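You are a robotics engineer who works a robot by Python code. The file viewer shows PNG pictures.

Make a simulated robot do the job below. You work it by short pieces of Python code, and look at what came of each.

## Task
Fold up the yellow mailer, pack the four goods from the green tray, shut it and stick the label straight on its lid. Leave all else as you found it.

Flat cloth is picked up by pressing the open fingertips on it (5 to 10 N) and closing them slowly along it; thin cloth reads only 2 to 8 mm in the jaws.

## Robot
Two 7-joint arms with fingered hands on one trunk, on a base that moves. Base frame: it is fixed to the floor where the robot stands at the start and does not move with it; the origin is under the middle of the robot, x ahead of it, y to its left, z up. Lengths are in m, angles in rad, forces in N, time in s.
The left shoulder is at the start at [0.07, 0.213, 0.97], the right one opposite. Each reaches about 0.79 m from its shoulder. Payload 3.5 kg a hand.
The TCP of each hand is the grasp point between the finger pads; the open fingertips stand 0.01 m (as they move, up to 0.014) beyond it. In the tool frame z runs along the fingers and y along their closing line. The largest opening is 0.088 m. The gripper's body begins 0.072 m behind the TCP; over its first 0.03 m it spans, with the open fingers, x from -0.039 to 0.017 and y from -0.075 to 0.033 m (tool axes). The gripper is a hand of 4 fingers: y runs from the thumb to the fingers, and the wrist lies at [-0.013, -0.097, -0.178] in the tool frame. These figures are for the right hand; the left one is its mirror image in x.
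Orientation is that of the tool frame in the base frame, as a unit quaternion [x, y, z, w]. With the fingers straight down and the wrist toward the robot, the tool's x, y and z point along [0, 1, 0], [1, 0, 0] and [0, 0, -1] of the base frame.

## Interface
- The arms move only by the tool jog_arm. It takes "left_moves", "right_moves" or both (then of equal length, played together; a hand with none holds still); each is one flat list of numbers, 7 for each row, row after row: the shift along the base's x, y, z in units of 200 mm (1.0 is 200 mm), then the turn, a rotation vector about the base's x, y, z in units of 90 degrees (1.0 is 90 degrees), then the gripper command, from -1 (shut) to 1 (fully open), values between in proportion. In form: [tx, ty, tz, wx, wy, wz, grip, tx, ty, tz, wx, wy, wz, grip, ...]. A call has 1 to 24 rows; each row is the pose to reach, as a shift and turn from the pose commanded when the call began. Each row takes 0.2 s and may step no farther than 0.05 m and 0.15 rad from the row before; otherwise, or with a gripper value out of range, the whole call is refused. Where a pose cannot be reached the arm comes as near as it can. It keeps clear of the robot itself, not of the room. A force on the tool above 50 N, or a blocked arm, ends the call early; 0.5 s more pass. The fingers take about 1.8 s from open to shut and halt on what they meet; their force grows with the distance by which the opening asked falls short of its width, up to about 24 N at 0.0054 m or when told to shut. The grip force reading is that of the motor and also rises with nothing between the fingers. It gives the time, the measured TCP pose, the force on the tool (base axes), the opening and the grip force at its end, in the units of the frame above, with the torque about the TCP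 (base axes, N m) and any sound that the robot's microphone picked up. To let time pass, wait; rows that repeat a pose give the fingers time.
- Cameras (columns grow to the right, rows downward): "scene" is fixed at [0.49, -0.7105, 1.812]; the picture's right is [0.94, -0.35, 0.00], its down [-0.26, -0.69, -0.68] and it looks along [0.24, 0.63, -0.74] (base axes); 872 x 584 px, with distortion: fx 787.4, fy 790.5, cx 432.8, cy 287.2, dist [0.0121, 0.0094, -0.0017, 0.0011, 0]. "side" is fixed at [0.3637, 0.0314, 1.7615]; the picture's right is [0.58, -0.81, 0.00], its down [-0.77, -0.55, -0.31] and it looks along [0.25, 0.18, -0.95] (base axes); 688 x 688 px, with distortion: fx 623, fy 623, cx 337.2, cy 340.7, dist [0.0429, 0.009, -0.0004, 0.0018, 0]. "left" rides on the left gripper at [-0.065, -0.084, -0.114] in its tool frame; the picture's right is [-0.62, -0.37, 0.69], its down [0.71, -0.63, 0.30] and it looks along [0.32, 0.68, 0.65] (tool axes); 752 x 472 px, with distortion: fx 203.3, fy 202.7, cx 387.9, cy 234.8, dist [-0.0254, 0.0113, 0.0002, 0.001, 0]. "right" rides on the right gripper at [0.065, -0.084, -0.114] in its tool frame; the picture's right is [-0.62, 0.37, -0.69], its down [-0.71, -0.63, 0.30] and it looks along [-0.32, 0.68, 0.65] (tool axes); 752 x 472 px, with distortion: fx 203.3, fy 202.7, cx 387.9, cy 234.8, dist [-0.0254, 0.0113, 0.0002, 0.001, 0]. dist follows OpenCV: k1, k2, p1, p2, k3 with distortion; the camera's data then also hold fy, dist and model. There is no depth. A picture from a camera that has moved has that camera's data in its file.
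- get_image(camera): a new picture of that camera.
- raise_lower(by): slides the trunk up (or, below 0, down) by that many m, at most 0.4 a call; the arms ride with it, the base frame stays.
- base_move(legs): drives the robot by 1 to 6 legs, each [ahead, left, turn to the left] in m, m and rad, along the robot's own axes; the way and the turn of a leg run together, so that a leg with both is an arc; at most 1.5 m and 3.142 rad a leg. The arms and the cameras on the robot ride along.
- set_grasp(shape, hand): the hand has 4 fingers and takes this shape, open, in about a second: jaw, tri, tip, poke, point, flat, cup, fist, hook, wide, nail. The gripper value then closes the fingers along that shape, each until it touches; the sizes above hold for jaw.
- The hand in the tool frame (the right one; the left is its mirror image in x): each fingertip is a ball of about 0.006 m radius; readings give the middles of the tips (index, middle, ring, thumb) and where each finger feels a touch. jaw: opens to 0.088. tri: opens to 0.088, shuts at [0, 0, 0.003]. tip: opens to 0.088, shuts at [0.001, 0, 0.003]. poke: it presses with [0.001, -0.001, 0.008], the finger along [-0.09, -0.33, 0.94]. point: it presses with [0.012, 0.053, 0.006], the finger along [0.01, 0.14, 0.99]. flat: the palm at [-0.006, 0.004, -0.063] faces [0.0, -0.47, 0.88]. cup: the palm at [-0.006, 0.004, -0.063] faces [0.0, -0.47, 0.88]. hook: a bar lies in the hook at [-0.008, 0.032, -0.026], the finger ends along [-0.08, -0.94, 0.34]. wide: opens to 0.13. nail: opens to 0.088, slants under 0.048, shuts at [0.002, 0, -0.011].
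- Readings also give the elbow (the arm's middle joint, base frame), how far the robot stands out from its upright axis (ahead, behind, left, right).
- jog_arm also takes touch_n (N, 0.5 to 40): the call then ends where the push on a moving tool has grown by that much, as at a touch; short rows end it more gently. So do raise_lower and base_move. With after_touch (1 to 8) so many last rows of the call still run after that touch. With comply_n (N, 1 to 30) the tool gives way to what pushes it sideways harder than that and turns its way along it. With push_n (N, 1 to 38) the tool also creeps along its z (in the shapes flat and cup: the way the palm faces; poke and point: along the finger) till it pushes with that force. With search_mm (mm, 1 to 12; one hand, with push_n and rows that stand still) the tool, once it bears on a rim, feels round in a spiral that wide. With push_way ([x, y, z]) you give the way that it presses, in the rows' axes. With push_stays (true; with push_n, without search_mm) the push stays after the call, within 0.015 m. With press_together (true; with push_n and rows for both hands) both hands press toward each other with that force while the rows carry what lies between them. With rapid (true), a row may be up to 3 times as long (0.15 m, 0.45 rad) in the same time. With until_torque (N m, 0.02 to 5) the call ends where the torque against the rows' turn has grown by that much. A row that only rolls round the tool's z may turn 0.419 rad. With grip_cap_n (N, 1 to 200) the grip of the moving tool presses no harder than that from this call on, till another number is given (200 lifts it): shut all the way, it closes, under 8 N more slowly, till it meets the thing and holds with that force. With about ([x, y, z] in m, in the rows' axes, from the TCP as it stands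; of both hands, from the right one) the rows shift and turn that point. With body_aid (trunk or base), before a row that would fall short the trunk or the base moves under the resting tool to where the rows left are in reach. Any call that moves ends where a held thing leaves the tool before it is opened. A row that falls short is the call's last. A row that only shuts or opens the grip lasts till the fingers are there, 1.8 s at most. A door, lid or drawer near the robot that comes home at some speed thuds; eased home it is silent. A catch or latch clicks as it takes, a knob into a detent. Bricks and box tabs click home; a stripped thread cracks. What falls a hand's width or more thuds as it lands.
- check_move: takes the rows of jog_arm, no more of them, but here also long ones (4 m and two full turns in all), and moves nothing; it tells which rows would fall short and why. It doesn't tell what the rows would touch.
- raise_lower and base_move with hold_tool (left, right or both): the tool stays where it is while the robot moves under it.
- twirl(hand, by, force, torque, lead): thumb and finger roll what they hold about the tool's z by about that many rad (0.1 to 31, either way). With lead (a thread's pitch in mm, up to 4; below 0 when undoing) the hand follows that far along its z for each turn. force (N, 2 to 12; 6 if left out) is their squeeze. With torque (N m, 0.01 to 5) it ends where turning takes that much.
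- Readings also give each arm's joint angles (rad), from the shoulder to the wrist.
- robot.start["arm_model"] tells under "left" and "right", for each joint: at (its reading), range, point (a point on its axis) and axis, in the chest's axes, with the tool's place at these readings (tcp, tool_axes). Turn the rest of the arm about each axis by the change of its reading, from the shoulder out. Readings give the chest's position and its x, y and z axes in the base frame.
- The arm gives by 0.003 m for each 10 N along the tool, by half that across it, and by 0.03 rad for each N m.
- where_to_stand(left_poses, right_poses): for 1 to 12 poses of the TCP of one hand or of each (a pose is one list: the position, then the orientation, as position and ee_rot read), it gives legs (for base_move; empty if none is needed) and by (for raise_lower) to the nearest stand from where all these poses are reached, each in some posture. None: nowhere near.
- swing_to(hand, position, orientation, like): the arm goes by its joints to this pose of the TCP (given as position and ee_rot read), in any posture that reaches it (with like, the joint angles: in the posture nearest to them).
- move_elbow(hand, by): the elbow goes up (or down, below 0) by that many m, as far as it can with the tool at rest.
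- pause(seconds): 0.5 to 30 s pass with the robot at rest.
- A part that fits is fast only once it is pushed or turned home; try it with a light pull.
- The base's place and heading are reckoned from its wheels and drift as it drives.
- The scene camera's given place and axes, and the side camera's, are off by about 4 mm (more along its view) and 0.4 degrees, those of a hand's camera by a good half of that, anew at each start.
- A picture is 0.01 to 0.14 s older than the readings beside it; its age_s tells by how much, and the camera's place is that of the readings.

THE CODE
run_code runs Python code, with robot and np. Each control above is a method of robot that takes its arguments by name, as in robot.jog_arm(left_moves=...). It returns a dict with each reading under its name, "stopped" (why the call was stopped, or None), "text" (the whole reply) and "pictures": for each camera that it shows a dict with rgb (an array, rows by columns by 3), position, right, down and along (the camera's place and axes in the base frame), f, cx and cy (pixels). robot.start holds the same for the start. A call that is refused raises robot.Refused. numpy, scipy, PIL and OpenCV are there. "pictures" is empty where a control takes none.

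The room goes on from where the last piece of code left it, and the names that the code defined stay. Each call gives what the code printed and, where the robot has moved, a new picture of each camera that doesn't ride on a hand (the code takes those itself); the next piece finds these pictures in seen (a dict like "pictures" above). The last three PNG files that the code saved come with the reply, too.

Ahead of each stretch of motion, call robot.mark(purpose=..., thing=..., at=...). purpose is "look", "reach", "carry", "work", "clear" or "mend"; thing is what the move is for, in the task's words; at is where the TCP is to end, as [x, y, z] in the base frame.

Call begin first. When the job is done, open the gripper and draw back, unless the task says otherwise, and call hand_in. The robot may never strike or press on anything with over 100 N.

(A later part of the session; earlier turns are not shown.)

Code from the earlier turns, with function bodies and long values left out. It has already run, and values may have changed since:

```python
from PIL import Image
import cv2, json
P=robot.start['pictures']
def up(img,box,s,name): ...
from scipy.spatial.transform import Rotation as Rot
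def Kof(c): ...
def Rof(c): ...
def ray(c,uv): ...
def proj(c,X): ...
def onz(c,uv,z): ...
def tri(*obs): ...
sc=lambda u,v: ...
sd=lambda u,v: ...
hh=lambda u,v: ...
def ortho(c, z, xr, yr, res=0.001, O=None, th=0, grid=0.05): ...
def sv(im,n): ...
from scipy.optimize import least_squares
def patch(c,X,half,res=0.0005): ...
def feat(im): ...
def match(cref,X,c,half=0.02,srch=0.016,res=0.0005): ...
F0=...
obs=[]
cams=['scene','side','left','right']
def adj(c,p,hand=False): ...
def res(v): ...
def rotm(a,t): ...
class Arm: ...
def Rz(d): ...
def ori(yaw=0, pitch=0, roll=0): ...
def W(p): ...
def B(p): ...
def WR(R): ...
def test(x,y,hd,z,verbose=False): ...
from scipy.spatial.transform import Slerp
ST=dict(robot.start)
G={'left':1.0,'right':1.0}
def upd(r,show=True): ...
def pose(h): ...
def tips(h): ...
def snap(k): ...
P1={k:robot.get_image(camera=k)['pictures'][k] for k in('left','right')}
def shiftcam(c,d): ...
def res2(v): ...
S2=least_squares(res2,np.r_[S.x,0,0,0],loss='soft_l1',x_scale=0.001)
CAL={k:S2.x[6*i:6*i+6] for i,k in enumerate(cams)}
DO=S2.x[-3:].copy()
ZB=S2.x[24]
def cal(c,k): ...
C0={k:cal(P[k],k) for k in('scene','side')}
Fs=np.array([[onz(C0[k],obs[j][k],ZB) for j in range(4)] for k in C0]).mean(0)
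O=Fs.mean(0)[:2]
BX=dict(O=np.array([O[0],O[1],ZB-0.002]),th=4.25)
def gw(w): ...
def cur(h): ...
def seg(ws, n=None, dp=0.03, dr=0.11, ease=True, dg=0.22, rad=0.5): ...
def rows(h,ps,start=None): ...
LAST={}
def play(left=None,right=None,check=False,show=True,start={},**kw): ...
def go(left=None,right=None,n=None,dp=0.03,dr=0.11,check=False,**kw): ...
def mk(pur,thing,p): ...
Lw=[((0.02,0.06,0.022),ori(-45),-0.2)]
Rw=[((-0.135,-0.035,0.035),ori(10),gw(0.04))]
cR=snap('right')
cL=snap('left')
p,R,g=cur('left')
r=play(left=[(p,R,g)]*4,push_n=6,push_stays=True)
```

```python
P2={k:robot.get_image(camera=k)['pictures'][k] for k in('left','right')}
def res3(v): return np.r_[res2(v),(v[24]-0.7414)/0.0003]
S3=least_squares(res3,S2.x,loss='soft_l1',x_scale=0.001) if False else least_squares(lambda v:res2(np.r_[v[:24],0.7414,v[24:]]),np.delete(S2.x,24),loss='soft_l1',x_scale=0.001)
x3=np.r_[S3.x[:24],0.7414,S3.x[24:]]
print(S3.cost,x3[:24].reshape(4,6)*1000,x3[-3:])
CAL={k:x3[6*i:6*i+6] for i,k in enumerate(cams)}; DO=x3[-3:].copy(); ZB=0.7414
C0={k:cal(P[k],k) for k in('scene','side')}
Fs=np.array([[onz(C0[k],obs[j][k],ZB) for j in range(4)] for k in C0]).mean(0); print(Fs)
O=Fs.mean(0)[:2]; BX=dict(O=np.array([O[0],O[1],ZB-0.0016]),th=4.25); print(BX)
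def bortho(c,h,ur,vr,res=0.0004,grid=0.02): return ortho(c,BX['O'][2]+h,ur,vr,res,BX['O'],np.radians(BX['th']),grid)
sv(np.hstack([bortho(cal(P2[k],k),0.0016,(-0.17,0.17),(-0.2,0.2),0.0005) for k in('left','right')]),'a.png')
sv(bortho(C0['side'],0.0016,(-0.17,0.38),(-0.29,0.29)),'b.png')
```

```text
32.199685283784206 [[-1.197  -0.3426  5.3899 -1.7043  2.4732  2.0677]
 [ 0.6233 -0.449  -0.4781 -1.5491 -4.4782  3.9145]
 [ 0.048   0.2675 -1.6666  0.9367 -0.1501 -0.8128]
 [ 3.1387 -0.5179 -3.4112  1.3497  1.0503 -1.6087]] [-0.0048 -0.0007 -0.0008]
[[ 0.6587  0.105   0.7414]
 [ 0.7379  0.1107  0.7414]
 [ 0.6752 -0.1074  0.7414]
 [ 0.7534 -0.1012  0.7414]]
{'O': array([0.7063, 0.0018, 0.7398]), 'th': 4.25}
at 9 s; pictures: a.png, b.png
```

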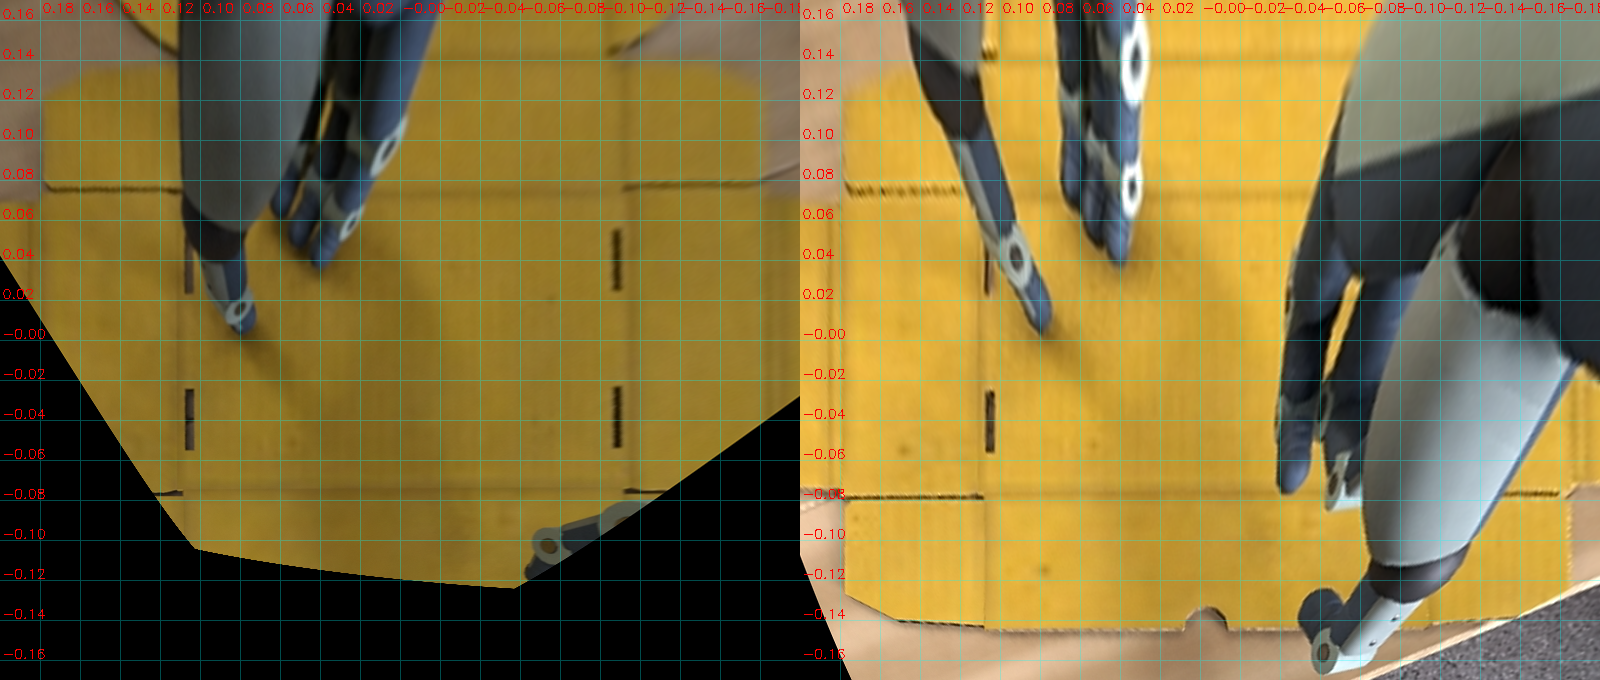

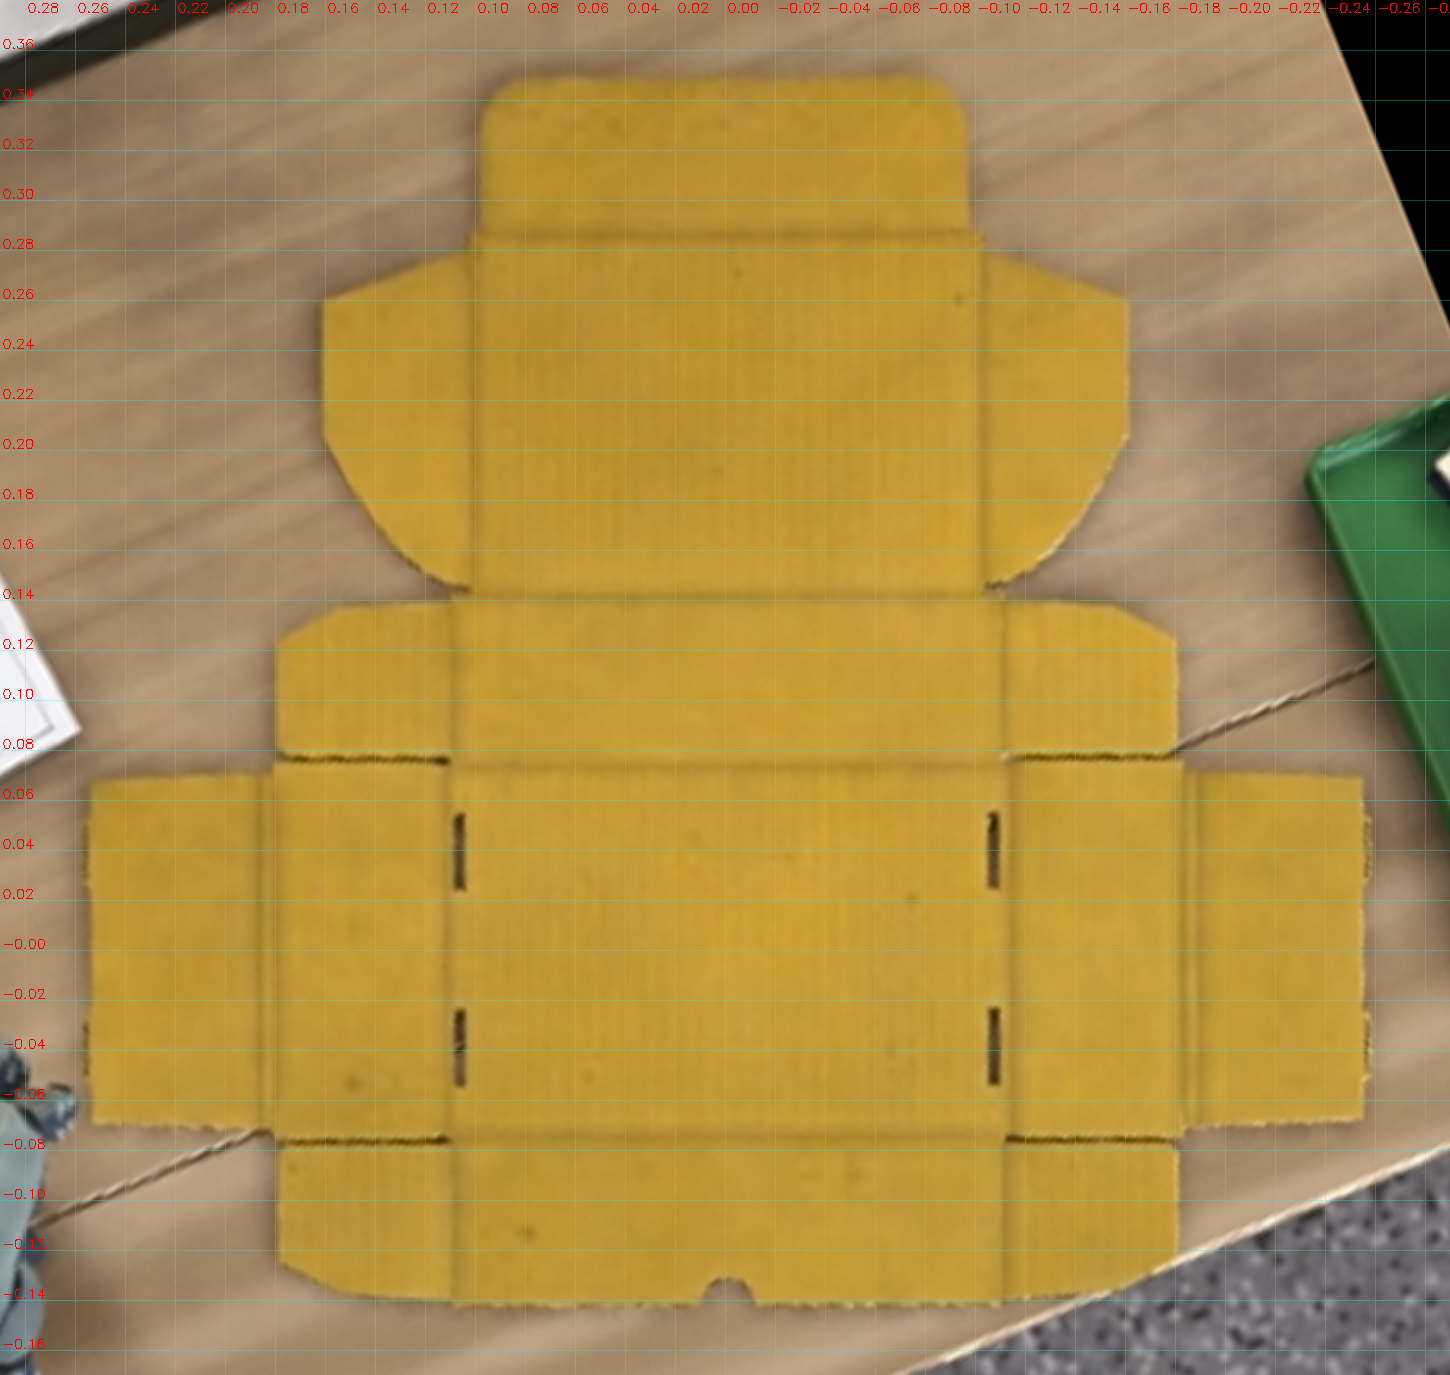

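```python
obs2=[]
for i,(x,y) in enumerate(F0):
    X=onz(C0['scene'],obs[i]['scene'],ZB); o={}; s=''
    for k in ['left','right']:
        c=cal(P2[k],k); uv=proj(c,X)[0]
        if not(20<uv[0]<732 and 20<uv[1]<452): continue
        Y,m=match(C0['side'],X,c,srch=0.012); s+=f' {k} {m:.2f} {(Y-X)[:2]*1000}'
        if m>0.78: o[k]=proj(c,Y)[0]
    obs2.append(o); print(i,s)
def res4(u):
    v=np.r_[u[:24],0.7414,u[24:]]; r=list(res2(v)); d=v[-3:]
    C={k:shiftcam(adj(P2[k],v[6*i:6*i+6]),d) for i,k in enumerate(cams) if i>=2}
    for j,o in enumerate(obs2):
        X=np.array([v[25+2*j],v[26+2*j],v[24]])
        for k,uv in o.items(): r+=list((proj(C[k],X)[0]-uv)/0.9)
    return np.array(r)
S4=least_squares(res4,S3.x,loss='soft_l1',x_scale=0.001); x4=np.r_[S4.x[:24],0.7414,S4.x[24:]]
print(S4.cost,x4[:24].reshape(4,6)*1000,x4[-3:])
CAL={k:x4[6*i:6*i+6] for i,k in enumerate(cams)}; DO=x4[-3:].copy()
C0={k:cal(P[k],k) for k in('scene','side')}
Fs=np.array([[onz(C0[k],obs[j][k],ZB) for j in range(4)] for k in C0]).mean(0); print(Fs,Fs.mean(0))
def tipov(c,box,s,hands=('left','right')):
    im=np.array(Image.fromarray(c['rgb']).crop(box).resize((int((box[2]-box[0])*s),int((box[3]-box[1])*s)),Image.LANCZOS))
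    for h in hands:
        for t in tips(h):
            X=W(t); uv=proj(c,X)[0]; rr=0.0065*c['f']/((X-c['position'])@c['along'])*s
            cv2.circle(im,(int((uv[0]-box[0]+.5)*s),int((uv[1]-box[1]+.5)*s)),max(1,int(abs(rr))),(255,0,0),1)
    return im
sv(np.hstack([tipov(cal(P2['left'],'left'),(340,200,460,340),6),tipov(cal(P2['right'],'right'),(330,210,450,350),6)]),'a.png')
sv(np.hstack([tipov(cal(seen['scene'],'scene'),(280,320,450,470),5),tipov(cal(seen['side'],'side'),(380,310,510,460),5)]),'b.png')
```

```text
0  left 0.81 [ 0.  -0.5] right 0.91 [-1.5 -1. ]
1  left 0.17 [12.  0.] right 0.26 [ 12. -12.]
2  left 0.90 [ 0. -1.] right 0.12 [ 12. -12.]
3  left 0.88 [ 0. -1.] right 0.14 [10.  -2.5]
4 
5 
6  right 0.97 [-1. -5.]
7  left 0.93 [ 0.5 -2.5] right 0.26 [-12.  12.]
8  left 0.19 [ -0.5 -12. ] right -0.28 [-12.  12.]
9  left 0.97 [ 0.5 -1. ] right 0.81 [12. 12.]
10  left 0.06 [ 1. 12.] right 0.40 [11. -4.]
11  left 0.92 [0. 0.] right 0.30 [-8. -1.]
12  right 0.92 [-2.5 -2.5]
13  right 0.90 [-2. -2.]
14  right 0.97 [-0.5 -4. ]
15  left 0.97 [-1. -2.] right 0.96 [-2.  -1.5]
16  left 0.94 [ 0. -1.] right 0.49 [ 0. 12.]
17  left 0.15 [ 12. -12.] right 0.21 [12. -5.]
18  left 0.96 [-1.  -0.5] right 0.96 [ 0. -2.]
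19  left 0.17 [ 0.  -3.5] right 0.86 [-2. -2.]
20  left 0.09 [0. 0.] right 0.06 [-12. -12.]
21  left 0.19 [-1. -4.] right 0.13 [-2.  1.]
22  left 0.79 [0.5 0. ] right 0.14 [-12.  -3.]
23  right 0.65 [ -4.5 -12. ]
24  left 0.99 [-1.5 -2. ] right 0.98 [-2. -2.]
25  left 0.98 [ 0.5 -1. ] right 0.17 [-3.   8.5]
55.86963111476899 [[-0.4044 -0.6434  4.3994 -1.9076  3.6592  5.1204]
 [ 0.5271 -0.3193 -1.6102 -1.2559 -3.7558  7.1251]
 [ 0.2492 -0.0738 -2.6473  4.3129  0.5     1.0515]
 [ 3.9129 -0.6746 -3.4778  0.1269  1.9491  1.3785]] [-0.0045  0.0004 -0.001 ]
[[ 0.6579  0.1043  0.7414]
 [ 0.7371  0.1104  0.7414]
 [ 0.6752 -0.1082  0.7414]
 [ 0.7534 -0.1017  0.7414]] [0.7059 0.0012 0.7414]
at 9 s; pictures: a.png, b.png
```

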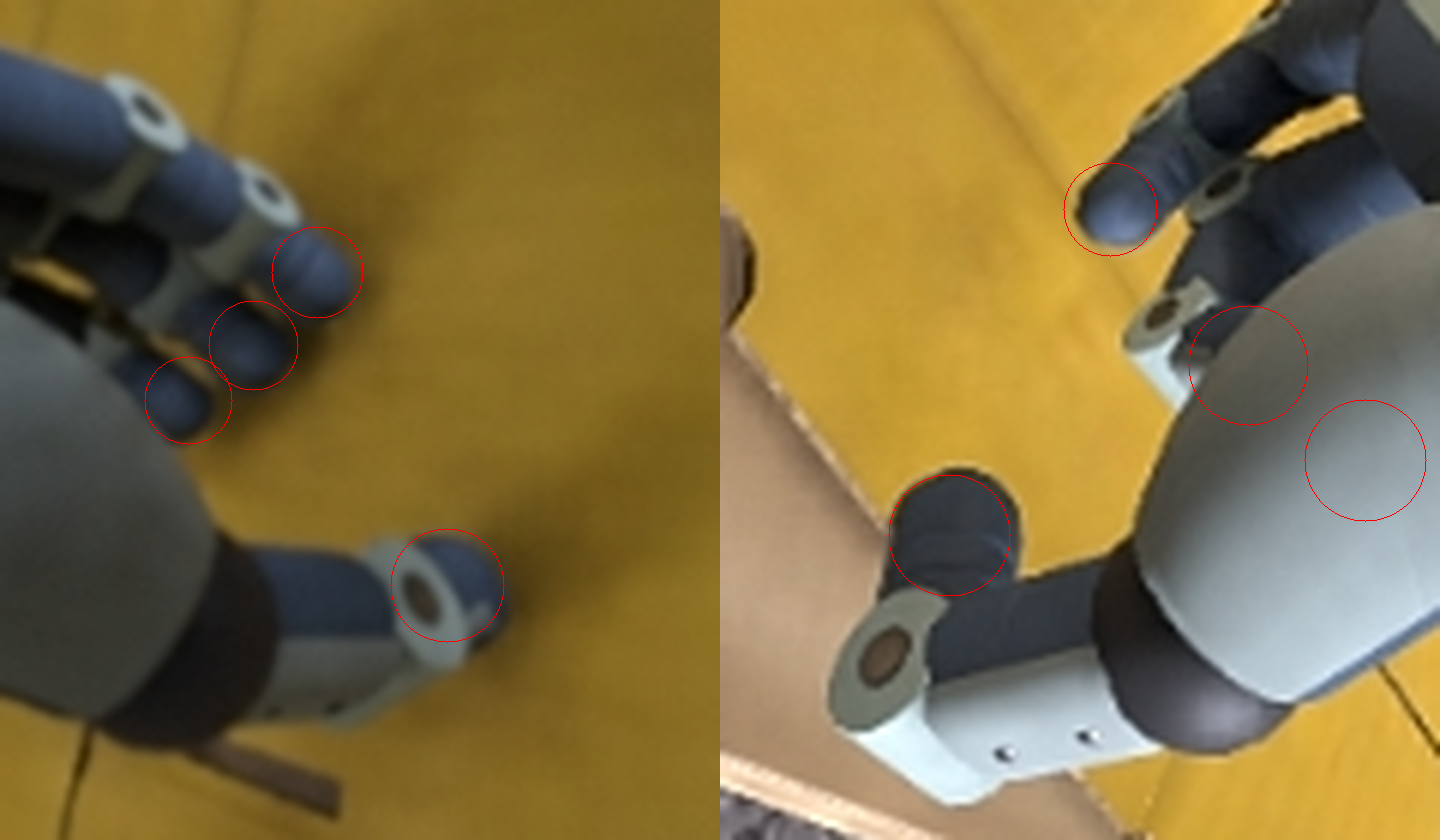

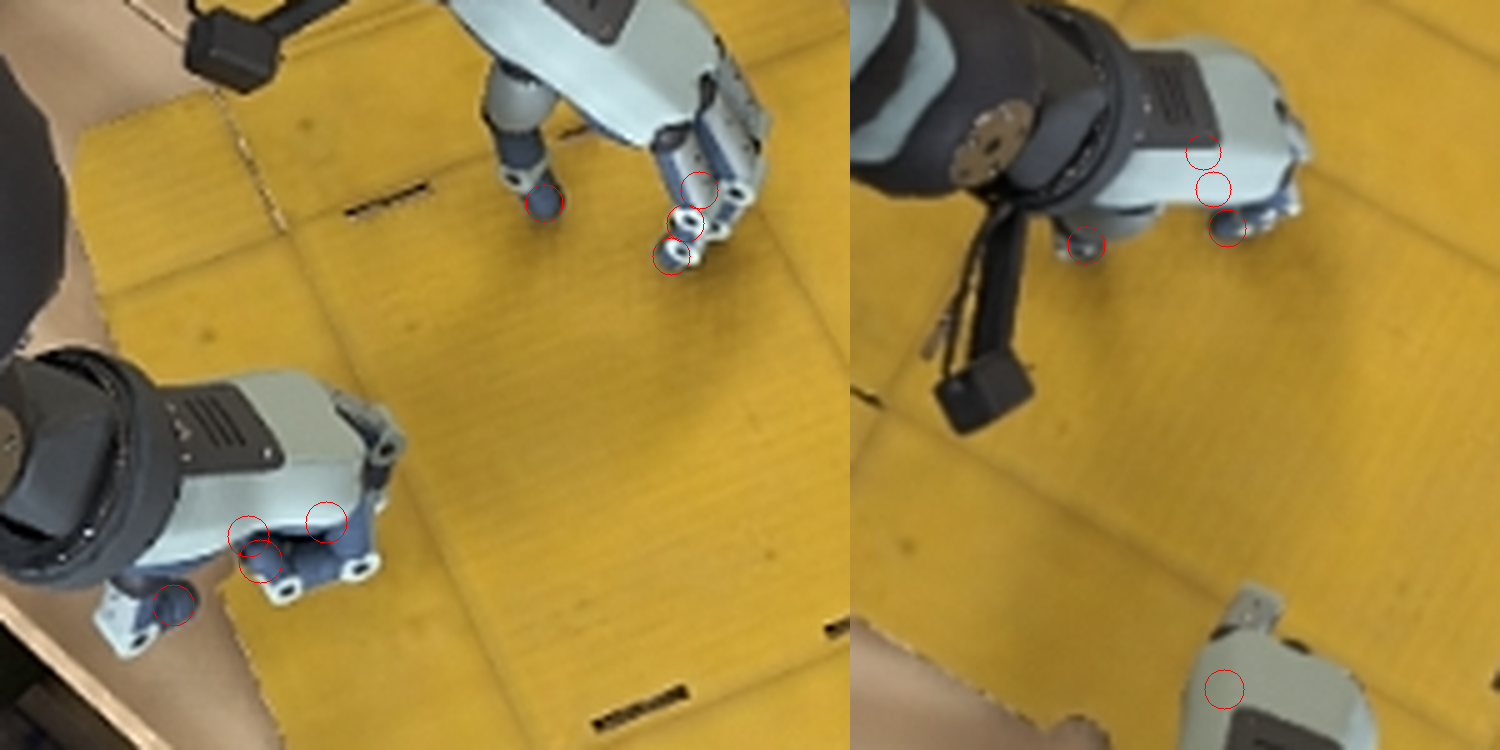

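```python
BX=dict(O=np.array([0.7059,0.0012,0.7398]),th=4.4)
def totool(h,c,uv,x):
    p,R=pose(h); o,d=ray(c,uv); o=R.T@(o-p); d=R.T@d; return o+d*(x-o[0])/d[0]
cR=cal(P2['right'],'right'); cs=cal(seen['scene'],'scene')
print('thumb IP',totool('right',cR,(357.2,318.8),0.009),totool('right',cs,(308.2,447.6),-0.008))
print('thumb MP',totool('right',cR,(330+(1190-720)/6,210+640/6),0.003))
print('index DIP',totool('right',cR,(330+(1160-720)/6,210+108/6),0.007),'PIP',totool('right',cR,(330+(1270-720)/6,210+8/6),0.007))
print('middle DIP',totool('right',cR,(330+(1160-720)/6,210+312/6),0.0),'PIP',totool('right',cR,(330+(1222-720)/6,210+185/6),0.0))
print('ring DIP',totool('right',cs,(280+288/5-.4,320+590/5-.4),-0.027),'PIP',totool('right',cs,(280+358/5-.4,320+568/5-.4),-0.029))
cL=cal(P2['left'],'left')
print('L thumb IP',totool('left',cL,(340+422/6-.4,200+593/6-.4),-0.009),'index DIP',totool('left',cL,(340+265/6-.4,200+190/6-.4),-0.011),'PIP',totool('left',cL,(340+145/6-.4,200+108/6-.4),-0.011))
print(cur('right'),tips('right'))
```

```text
thumb IP [ 0.009  -0.0475 -0.0261] [-0.008  -0.0416 -0.0175]
thumb MP [ 0.003  -0.0434 -0.0547]
index DIP [ 0.007   0.0356 -0.0208] PIP [ 0.007   0.051  -0.0345]
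middle DIP [ 0.      0.0008 -0.0303] PIP [ 0.      0.0225 -0.0313]
ring DIP [-0.027  -0.0012 -0.0337] PIP [-0.029   0.0211 -0.0285]
L thumb IP [-0.009  -0.0338 -0.0181] index DIP [-0.011   0.0298 -0.0094] PIP [-0.011   0.0378 -0.0274]
(array([-0.1336, -0.0343,  0.0287]), array([[-0.1662,  0.9861,  0.0016],
       [ 0.9861,  0.1662, -0.0042],
       [-0.0044,  0.0009, -1.    ]]), -0.09090909090909083) [[-0.1085 -0.0288  0.0394]
 [-0.1354 -0.0416  0.0674]
 [-0.1362 -0.0557  0.0745]
 [-0.1609 -0.0382  0.0411]]
at 9 s; pictures: none, as the robot has not moved
```

```python
TT=np.array([0.0007,-0.0275,-0.0124])   # right thumb centre, nail shape, 0.04 open
def at(pt,R,g,off): return (np.array(pt,float)-R@np.array(off),R,g)
gN=gw(0.04)
for yaw,pit in[(0,10),(0,6),(5,6)]:
    w=at((-0.153,-0.03,0.012),ori(yaw,pit),gN,TT); print(w[0]); go(right=[w],check=True)
```

```text
[-0.1238 -0.0307  0.0046]
every row is in reach
right fingertips at the last pose, as now bent (base frame): [[0.607, -0.035, 0.761], [0.574, -0.046, 0.783], [0.571, -0.06, 0.789], [0.555, -0.039, 0.752]]
[-0.1244 -0.0307  0.0025]
every row is in reach
right fingertips at the last pose, as now bent (base frame): [[0.607, -0.035, 0.757], [0.576, -0.046, 0.782], [0.573, -0.06, 0.788], [0.554, -0.039, 0.752]]
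[-0.1244 -0.0282  0.0025]
every row is in reach
right fingertips at the last pose, as now bent (base frame): [[0.606, -0.031, 0.757], [0.576, -0.044, 0.782], [0.575, -0.058, 0.788], [0.554, -0.039, 0.752]]
at 9 s; pictures: scene, side
```

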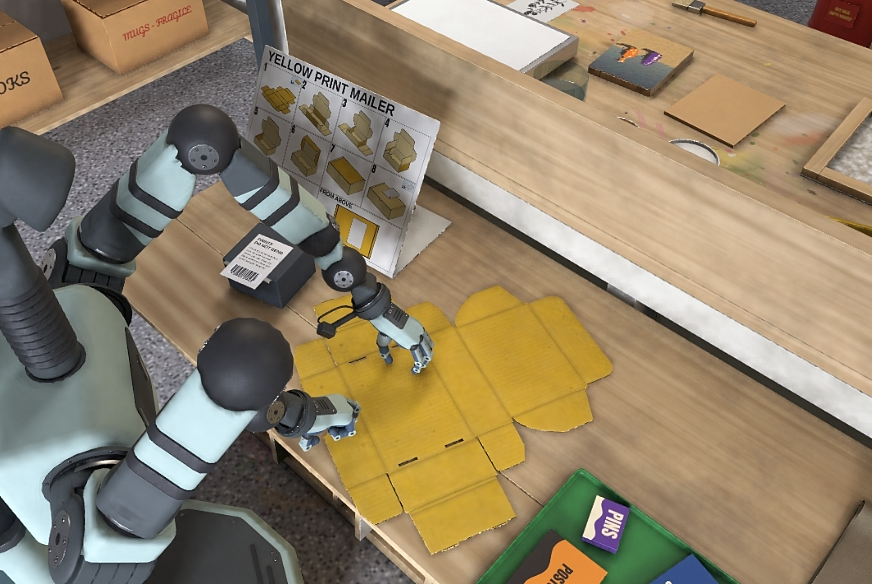

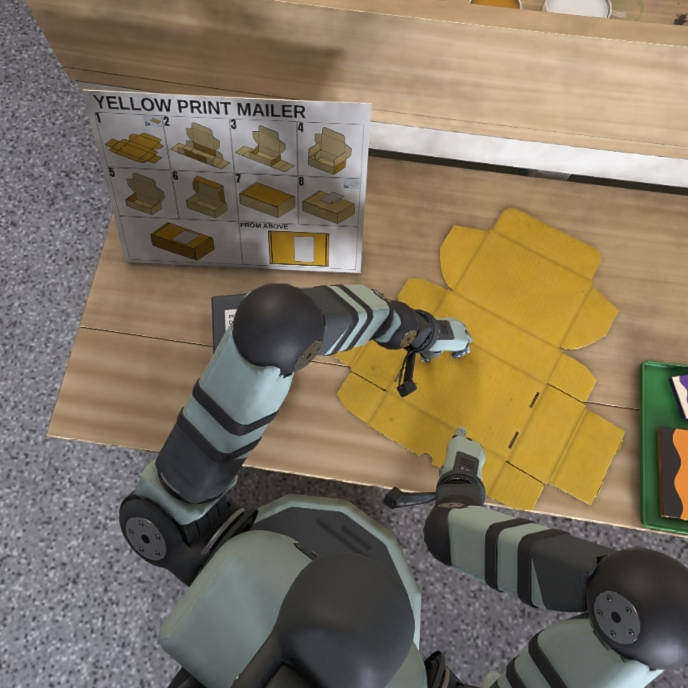

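```python
def touches(h):
    p,R=pose(h); t=ST.get(h+'_touch'); return t
w=at((-0.153,-0.03,0.012),ori(0,10),gN,TT)
mk('reach','mailer front wall',w[0])
go(right=[w],n=5)
p,R,g=cur('right')
r=play(right=[(p,R,g)]*6,push_n=3,push_way=[0,0,-1])
print(tips('right'),r.get('right_touch'),r['right_fingertips'])
cR=snap('right'); sv(tipov(cR,(320,220,440,350),8),'a.png')
```

```text
t 10.8 stopped: None
  l box [0.0233 0.0616 0.0097] F [-0.6979  0.0537  6.    ] w 0.0358 gf 0.1 q [2.417, -0.038, 0.159, 1.929, -0.264, 0.063, -0.527]
  r box [-0.1242 -0.03    0.0059] F [-0.5599  0.5446  0.2   ] w 0.0408 gf 0.1 q [2.365, -0.262, 0.965, 2.505, 1.175, 0.541, 1.038]
  | left_still pressing with: 6
  | left_touch: [[-0.0078, 0.0247, 0.0092], [0.0066, 0.0224, 0.0101], -, [-0.0031, -0.0275, 0.0101]]
  | right joints allow a turn about the tool's z of: [0.0, 0.0]
t 12.5 stopped: None
  l box [0.0233 0.0615 0.0097] F [-0.6289 -0.3528  5.7   ] w 0.0363 gf 0.1 q [2.417, -0.037, 0.159, 1.93, -0.267, 0.066, -0.529]
  r box [-0.1243 -0.0292 -0.0014] F [ 0.3681 -0.4295  0.2   ] w 0.0408 gf 0.0 q [2.346, -0.291, 0.948, 2.492, 1.18, 0.552, 1.066]
  | left_mean force: [-0.4, 0.27, 5.83]
  | left_still pressing with: 6
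  | left_touch: [-, [0.0083, 0.0225, 0.0094], -, [-0.0042, -0.0272, 0.0106]]
  | right_mean force: [-0.18, -0.29, 0.0]
  | right joints allow a turn about the tool's z of: [0.0, 0.0]
[[-0.1008 -0.028   0.0135]
 [-0.1338 -0.0362  0.0363]
 [-0.138  -0.0499  0.0427]
 [-0.1535 -0.0285  0.0061]] None [[0.0012, 0.0257, -0.0107], [-0.007, -0.0029, -0.0387], [-0.0208, -0.006, -0.0457], [0.0007, -0.0275, -0.0124]]
at 13 s; pictures: scene, side, a.png
```

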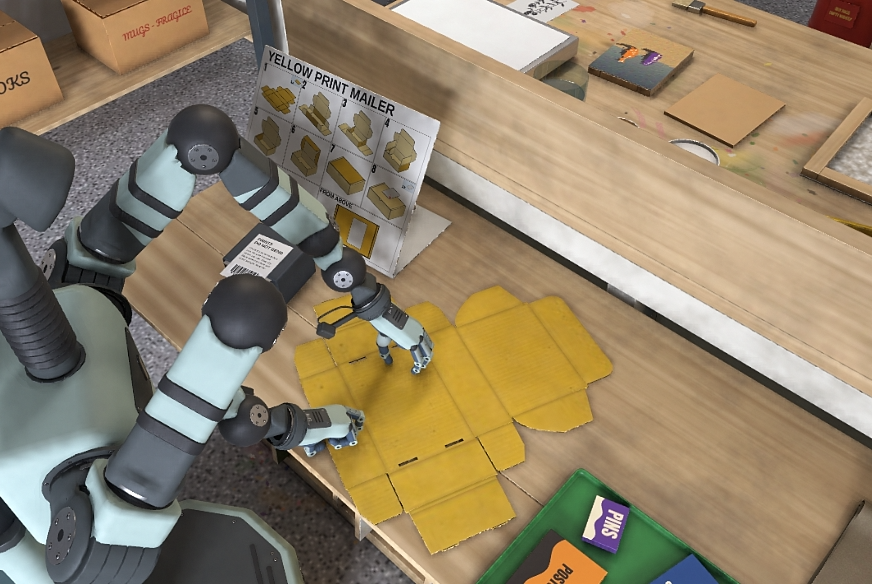

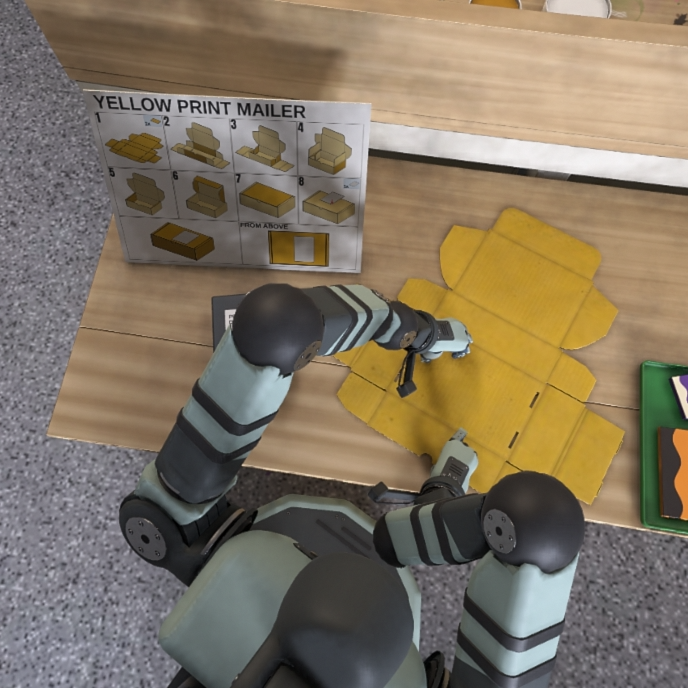

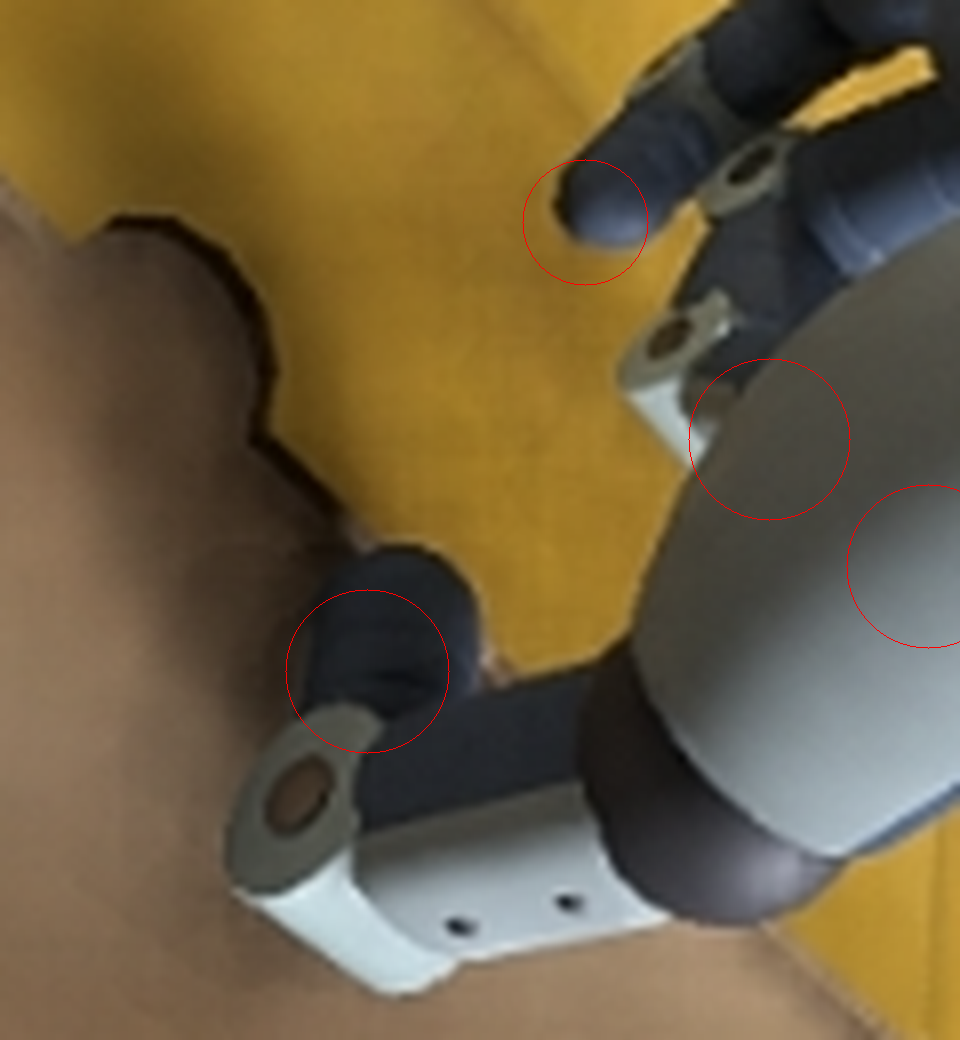

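```python
r=robot.get_image(camera='right'); print(r['text']); print(r.keys())
c=r['pictures']['right']; p,R=pose('right'); print(R.T@(c['position']-p))
```

```text
taken
dict_keys(['stopped', 'text', 'taken', 'pictures'])
[ 0.0651 -0.0819 -0.1143]
at 13 s; pictures: none, as the robot has not moved
```

```python
r=upd(robot.pause(seconds=0.5)); print(tips('right'),r.get('right_touch'),r['right_fingertips'],r['right_ee_rot'],r['chest position'],r['robot x, y, heading'],r['chest axes']); print(cur('right'))
```

```text
t 13.0 stopped: None
  l box [0.0235 0.0613 0.0098] F [-0.1458 -1.8944  5.5   ] w 0.0363 gf 0.0 q [2.417, -0.037, 0.159, 1.93, -0.265, 0.066, -0.529]
  r box [-0.1243 -0.0292 -0.0013] F [-0.6749  0.3528 -0.5   ] w 0.0408 gf 0.1 q [2.346, -0.291, 0.949, 2.492, 1.18, 0.552, 1.066]
  | left_mean force: [-0.2, -0.17, 4.93]
  | left_still pressing with: 6
  | left_touch: [[-0.0091, 0.026, 0.0102], [0.0078, 0.0228, 0.0098], -, [-0.0023, -0.0274, 0.0097]]
  | right_mean force: [-0.15, -0.06, 0.26]
[[-0.1008 -0.028   0.0136]
 [-0.1338 -0.0362  0.0364]
 [-0.138  -0.0499  0.0428]
 [-0.1535 -0.0285  0.0062]] None [[0.0012, 0.0257, -0.0107], [-0.007, -0.0029, -0.0387], [-0.0208, -0.006, -0.0457], [0.0007, -0.0275, -0.0124]] [0.677, 0.731, 0.062, 0.059] [0.2164, 0.0009, 0.9694] [0.216, -0.0018, -0.005] [[1.0, 0.0005, -0.0023], [-0.0005, 1.0, -0.0003], [0.0023, 0.0003, 1.0]]
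(array([-0.1243, -0.0292, -0.0013]), array([[ 0.0003,  0.9854,  0.1705],
       [ 1.    ,  0.0001, -0.0023],
       [-0.0023,  0.1705, -0.9854]]), -0.09090909090909083)
at 13 s; pictures: scene, side
```

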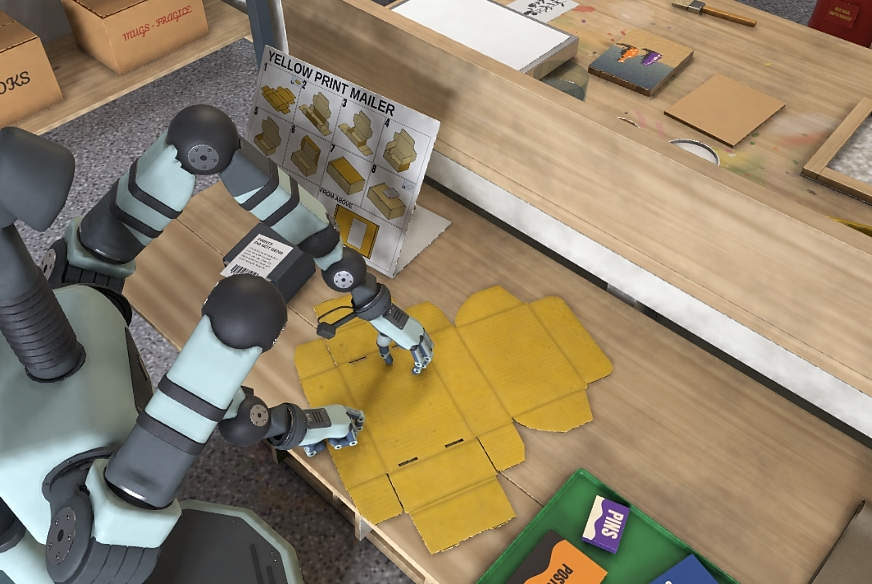

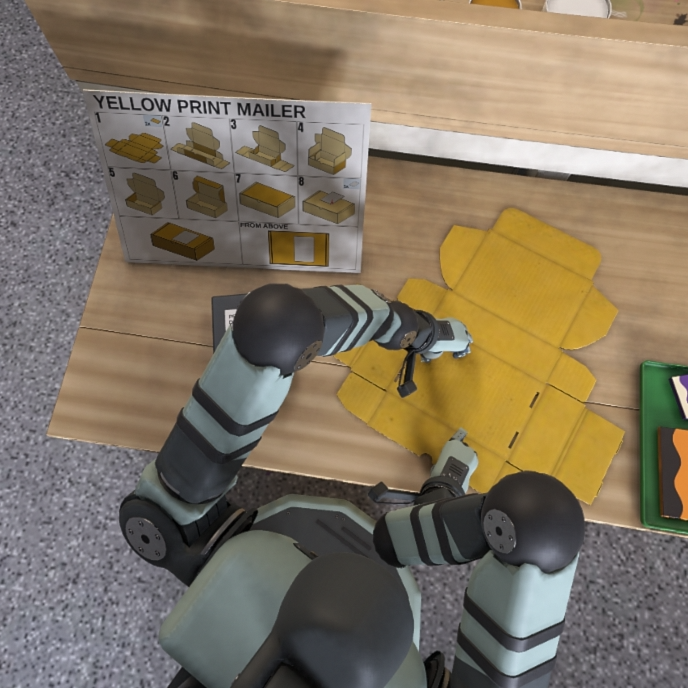

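```python
def rel(c,p,q):
    R=Rot.from_quat(q).as_matrix(); return R.T@(c['position']-np.array(p)),(Rof(c)@R).ravel()
print(rel(P['right'],robot.start['right_position'],robot.start['right_ee_rot']))
print(rel(P1['right'],[0.6559,-0.1588,0.9295],[0.707,0.708,-0.001,-0.001]))
print(rel(P2['right'],[0.5753,-0.0433,0.7685],[0.616,0.788,-0.001,0.002]))
for i in range(2):
    c=robot.get_image(camera='right')['pictures']['right']; print(rel(c,ST['right_position'],ST['right_ee_rot']))
print(rel(P['left'],robot.start['left_position'],robot.start['left_ee_rot']))
print(rel(P2['left'],[0.7249,0.0646,0.7514],[0.909,0.417,-0.001,0.001]))
c=robot.get_image(camera='left')['pictures']['left']; print(rel(c,ST['left_position'],ST['left_ee_rot']))
```

```text
(array([ 0.0651, -0.0829, -0.1145]), array([-0.6196,  0.3655, -0.6946, -0.7135, -0.6311,  0.3044, -0.3271,  0.6842,  0.6518]))
(array([ 0.0653, -0.0836, -0.1127]), array([-0.6213,  0.3659, -0.6929, -0.7135, -0.6298,  0.3072, -0.324 ,  0.6852,  0.6523]))
(array([ 0.065 , -0.0852, -0.1136]), array([-0.6174,  0.3699, -0.6942, -0.7167, -0.6282,  0.3027, -0.3241,  0.6845,  0.653 ]))
(array([ 0.065 , -0.0819, -0.1143]), array([-0.6218,  0.3667, -0.692 , -0.7132, -0.6302,  0.3069, -0.3236,  0.6844,  0.6534]))
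(array([ 0.065 , -0.0819, -0.1143]), array([-0.6218,  0.3667, -0.692 , -0.7132, -0.6302,  0.3069, -0.3236,  0.6844,  0.6534]))
(array([-0.064 , -0.0831, -0.1119]), array([-0.6196, -0.3701,  0.6922,  0.7152, -0.6296,  0.3035,  0.3235,  0.6831,  0.6548]))
(array([-0.0642, -0.0828, -0.1121]), array([-0.6219, -0.366 ,  0.6923,  0.7114, -0.6335,  0.3041,  0.3273,  0.6816,  0.6544]))
(array([-0.0649, -0.0838, -0.1139]), array([-0.6206, -0.3667,  0.6931,  0.7136, -0.6304,  0.3054,  0.325 ,  0.6842,  0.6529]))
at 13 s; pictures: none, as the robot has not moved
```

```python
MR=np.array([[-0.6205,0.3668,-0.6931],[-0.7138,-0.6301,0.3052],[-0.3250,0.6840,0.6531]]); u_,s_,v_=np.linalg.svd(MR); MR=u_@v_
ML=np.diag([1,-1,-1.])@MR@np.diag([-1,1,1.]); ML[0]=MR[0]*[1,-1,-1]; ML[1]=MR[1]*[-1,1,1]; ML[2]=MR[2]*[-1,1,1]; print(ML)
MNT={'right':(np.array([0.065,-0.0836,-0.1137]),MR),'left':(np.array([-0.065,-0.0836,-0.1137]),ML)}
HC={}; RELS=[]
def refresh(hs=('left','right')):
    for h in hs:
        c=robot.get_image(camera=h)['pictures'][h]; HC[h]=c
        RELS.append((h,)+rel(c,ST[h+'_position'],ST[h+'_ee_rot']))
def pose(h):
    c=HC[h]; m,M=MNT[h]; R=Rof(c).T@M; return np.array(c['position'])-R@m,R
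_upd=upd
def upd(r,show=True):
    for k,v in r.items():
        if k!='pictures': ST[k]=v
    for h in('left','right'):
        if h+'_touch' not in r: ST[h+'_touch']=None
        if h in r.get('pictures',{}):
            HC[h]=r['pictures'][h]; RELS.append((h,)+rel(HC[h],ST[h+'_position'],ST[h+'_ee_rot']))
        else: refresh((h,))
    if show:
        print('t',r.get('time_s'),'stopped:',r['stopped'])
        for h in('left','right'):
            print(' ',h[0],'box',B(pose(h)[0]),'F',(Rz(BX['th']).T@np.array(r[h+'_contact_force'])).round(1),'w',r[h+'_gripper_width'],'gf',r[h+'_grasp_force'],'q',r.get(h+'_joint angles'))
        known=('time_s','left_position','right_position','left_ee_rot','right_ee_rot','left_contact_force','right_contact_force','left_torque','right_torque','left_gripper_width','right_gripper_width','left_grasp_force','right_grasp_force','left_shape','right_shape','left_fingertips','right_fingertips','left_joint angles','right_joint angles','left_elbow','right_elbow','trunk travel','robot x','stands out','chest','left joints allow','right joints allow','stopped in')
        for l in r['text'].split('\n'):
            if l.strip() and not l.startswith(known): print('  |',l)
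    return r
refresh(); print(pose('left')[0],pose('right')[0])
ZB=0.7399
def res4(u):
    v=np.r_[u[:24],ZB,u[24:]]; r=list(res2(v)); d=v[-3:]
    C={k:shiftcam(adj(P2[k],v[6*i:6*i+6]),d) for i,k in enumerate(cams) if i>=2}
    for j,o in enumerate(obs2):
        X=np.array([v[25+2*j],v[26+2*j],v[24]])
        for k,uv in o.items(): r+=list((proj(C[k],X)[0]-uv)/0.9)
    for k,t,uv in TIPOBS:
        i=cams.index(k); c=P2[k]; m,M=MNT[k]; R=Rof(c).T@M; X=c['position']-R@m+R@np.array(t)
        r+=list((proj(adj(c,v[6*i:6*i+6]),X)[0]-uv)/0.6)
    return np.array(r)
px=lambda x0,y0,u,v:(x0+u/6-.5,y0+v/6-.5)
TIPOBS=[('left',[-0.0053,0.0242,0.003],px(340,200,316,280)),('left',[0.0093,0.0237,0.0029],px(340,200,248,351)),('left',[0.0221,0.0236,0.0006],px(340,200,178,404)),('left',[-0.0001,-0.024,0.0027],px(340,200,450,590)),
('right',[0.0012,0.0257,-0.0107],px(330,210,1120-720,208)),('right',[0.0007,-0.0275,-0.0124],px(330,210,957-720,531))]
S4=least_squares(res4,S4.x,loss='soft_l1',x_scale=0.001); x4=np.r_[S4.x[:24],ZB,S4.x[24:]]
print(S4.cost,x4[:24].reshape(4,6)*1000,x4[-3:])
CAL={k:x4[6*i:6*i+6] for i,k in enumerate(cams)}; DO=x4[-3:].copy()
C0={k:cal(P[k],k) for k in('scene','side')}
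Fs=np.array([[onz(C0[k],obs[j][k],ZB) for j in range(4)] for k in C0]).mean(0); print(Fs,Fs.mean(0))
BX=dict(O=np.array([*Fs.mean(0)[:2],0.738]),th=4.4)
hc=lambda h:cal(HC[h],h)
print(tips('right'))
sv(tipov(hc('right'),(320,220,440,350),8),'a.png')
sv(np.hstack([bortho(hc(k),0.0019,(-0.17,0.17),(-0.2,0.2),0.0005) for k in('left','right')]),'b.png')
```

```text
[[-0.6204 -0.3669  0.6931]
 [ 0.7138 -0.6304  0.3052]
 [ 0.3249  0.6841  0.653 ]]
[0.7246 0.0643 0.7498] [ 0.5858 -0.0371  0.7393]
62.09228017765639 [[-0.8365 -0.1971  4.317  -1.2236  3.2118  4.1512]
 [ 0.3744 -0.0454 -0.7874 -0.9051 -4.1091  6.0287]
 [ 1.2106  0.2353 -1.872   3.7716 -0.2004  0.2184]
 [ 2.3148  0.4611 -2.9914  0.4205  0.5977  0.1126]] [-0.0044  0.     -0.0009]
[[ 0.6576  0.1042  0.7399]
 [ 0.7369  0.1102  0.7399]
 [ 0.6747 -0.1084  0.7399]
 [ 0.753  -0.102   0.7399]] [0.7056 0.001  0.7399]
[[-0.0989 -0.0276  0.0162]
 [-0.1318 -0.0358  0.0389]
 [-0.1361 -0.0496  0.0453]
 [-0.1516 -0.0281  0.0088]]
at 13 s; pictures: a.png, b.png
```

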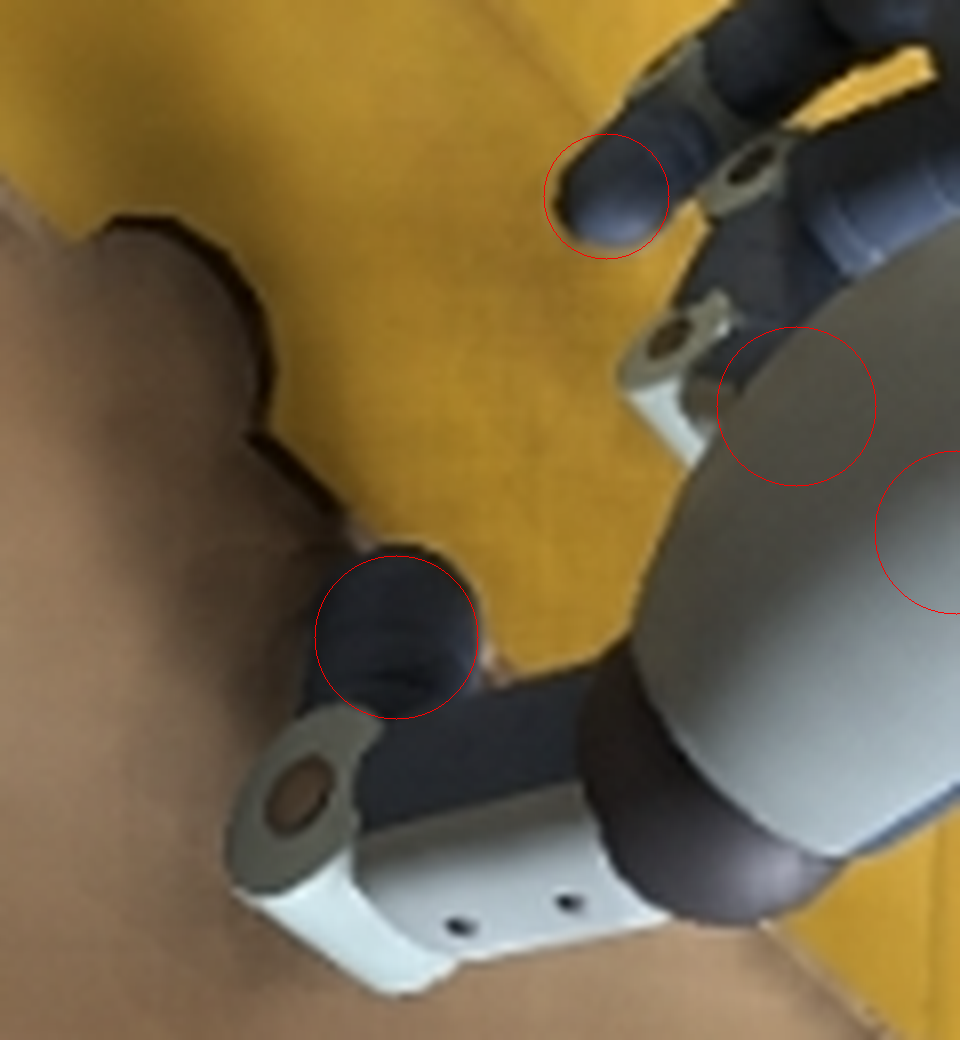

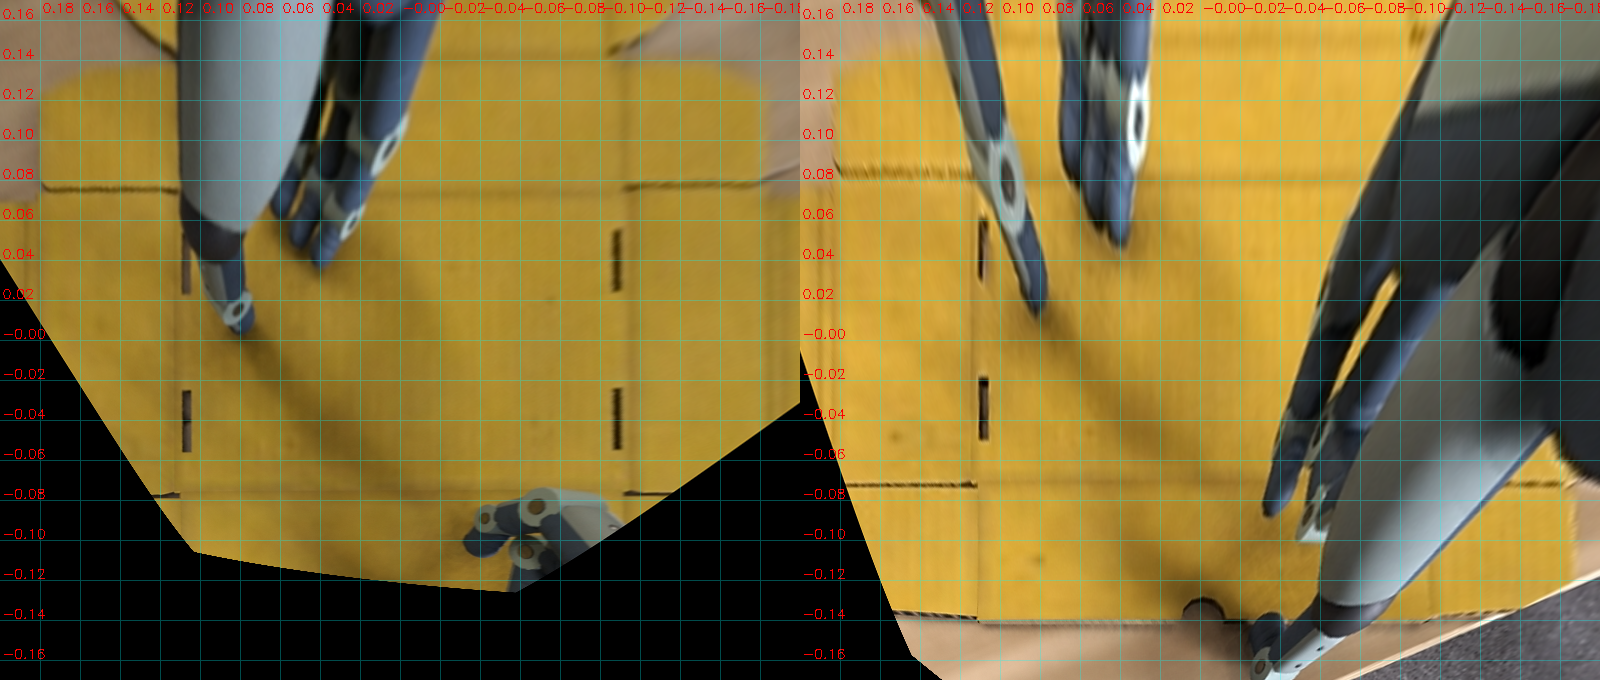

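```python
def pose(h):
    c=HC[h]; m,M=MNT[h]; R1=Rof(c).T@M; R2=Rot.from_quat(ST[h+'_ee_rot']).as_matrix()
    R=Rot.from_matrix([R1,R2]).mean().as_matrix()
    return 0.5*(np.array(c['position'])-R@m+np.array(ST[h+'_position'])),R
def hc(h):
    c=dict(HC[h]); p,R=pose(h); m,M=MNT[h]; c['position']=p+R@m; c['right'],c['down'],c['along']=M@R.T; return cal(c,h)
BX['O'][2]=0.7382
p,R,g=cur('right')
r=play(right=[(p,R,g)]*4,push_n=3,push_way=[0,0,-1])
print(tips('right'),r.get('right_touch'),r['right_fingertips'],list(r['pictures']))
```

```text
t 14.3 stopped: None
  l box [0.0237 0.0621 0.0113] F [0.8 0.3 5.2] w 0.036 gf 0.1 q [2.414, -0.037, 0.159, 1.929, -0.265, 0.068, -0.529]
  r box [-0.1245 -0.0287 -0.0012] F [-1.6 -0.5  4.8] w 0.0407 gf 0.1 q [2.325, -0.283, 0.955, 2.491, 1.204, 0.555, 1.066]
  | left_mean force: [0.53, -0.45, 6.1]
  | left_still pressing with: 6
  | left_touch: [-, [0.0085, 0.0225, 0.0098], -, [-0.0029, -0.0266, 0.0094]]
  | right_mean force: [-0.61, -0.09, 2.25]
  | right_touch: [-, -, -, [-0.0021, -0.0294, -0.0059]]
[[-0.101  -0.0274  0.0137]
 [-0.1339 -0.0355  0.0365]
 [-0.1381 -0.0493  0.0429]
 [-0.1537 -0.028   0.0064]] [None, None, None, [-0.0021, -0.0294, -0.0059]] [[0.0012, 0.0257, -0.0107], [-0.007, -0.0029, -0.0387], [-0.0208, -0.006, -0.0457], [0.0007, -0.0275, -0.0124]] []
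at 14 s; pictures: scene, side
```

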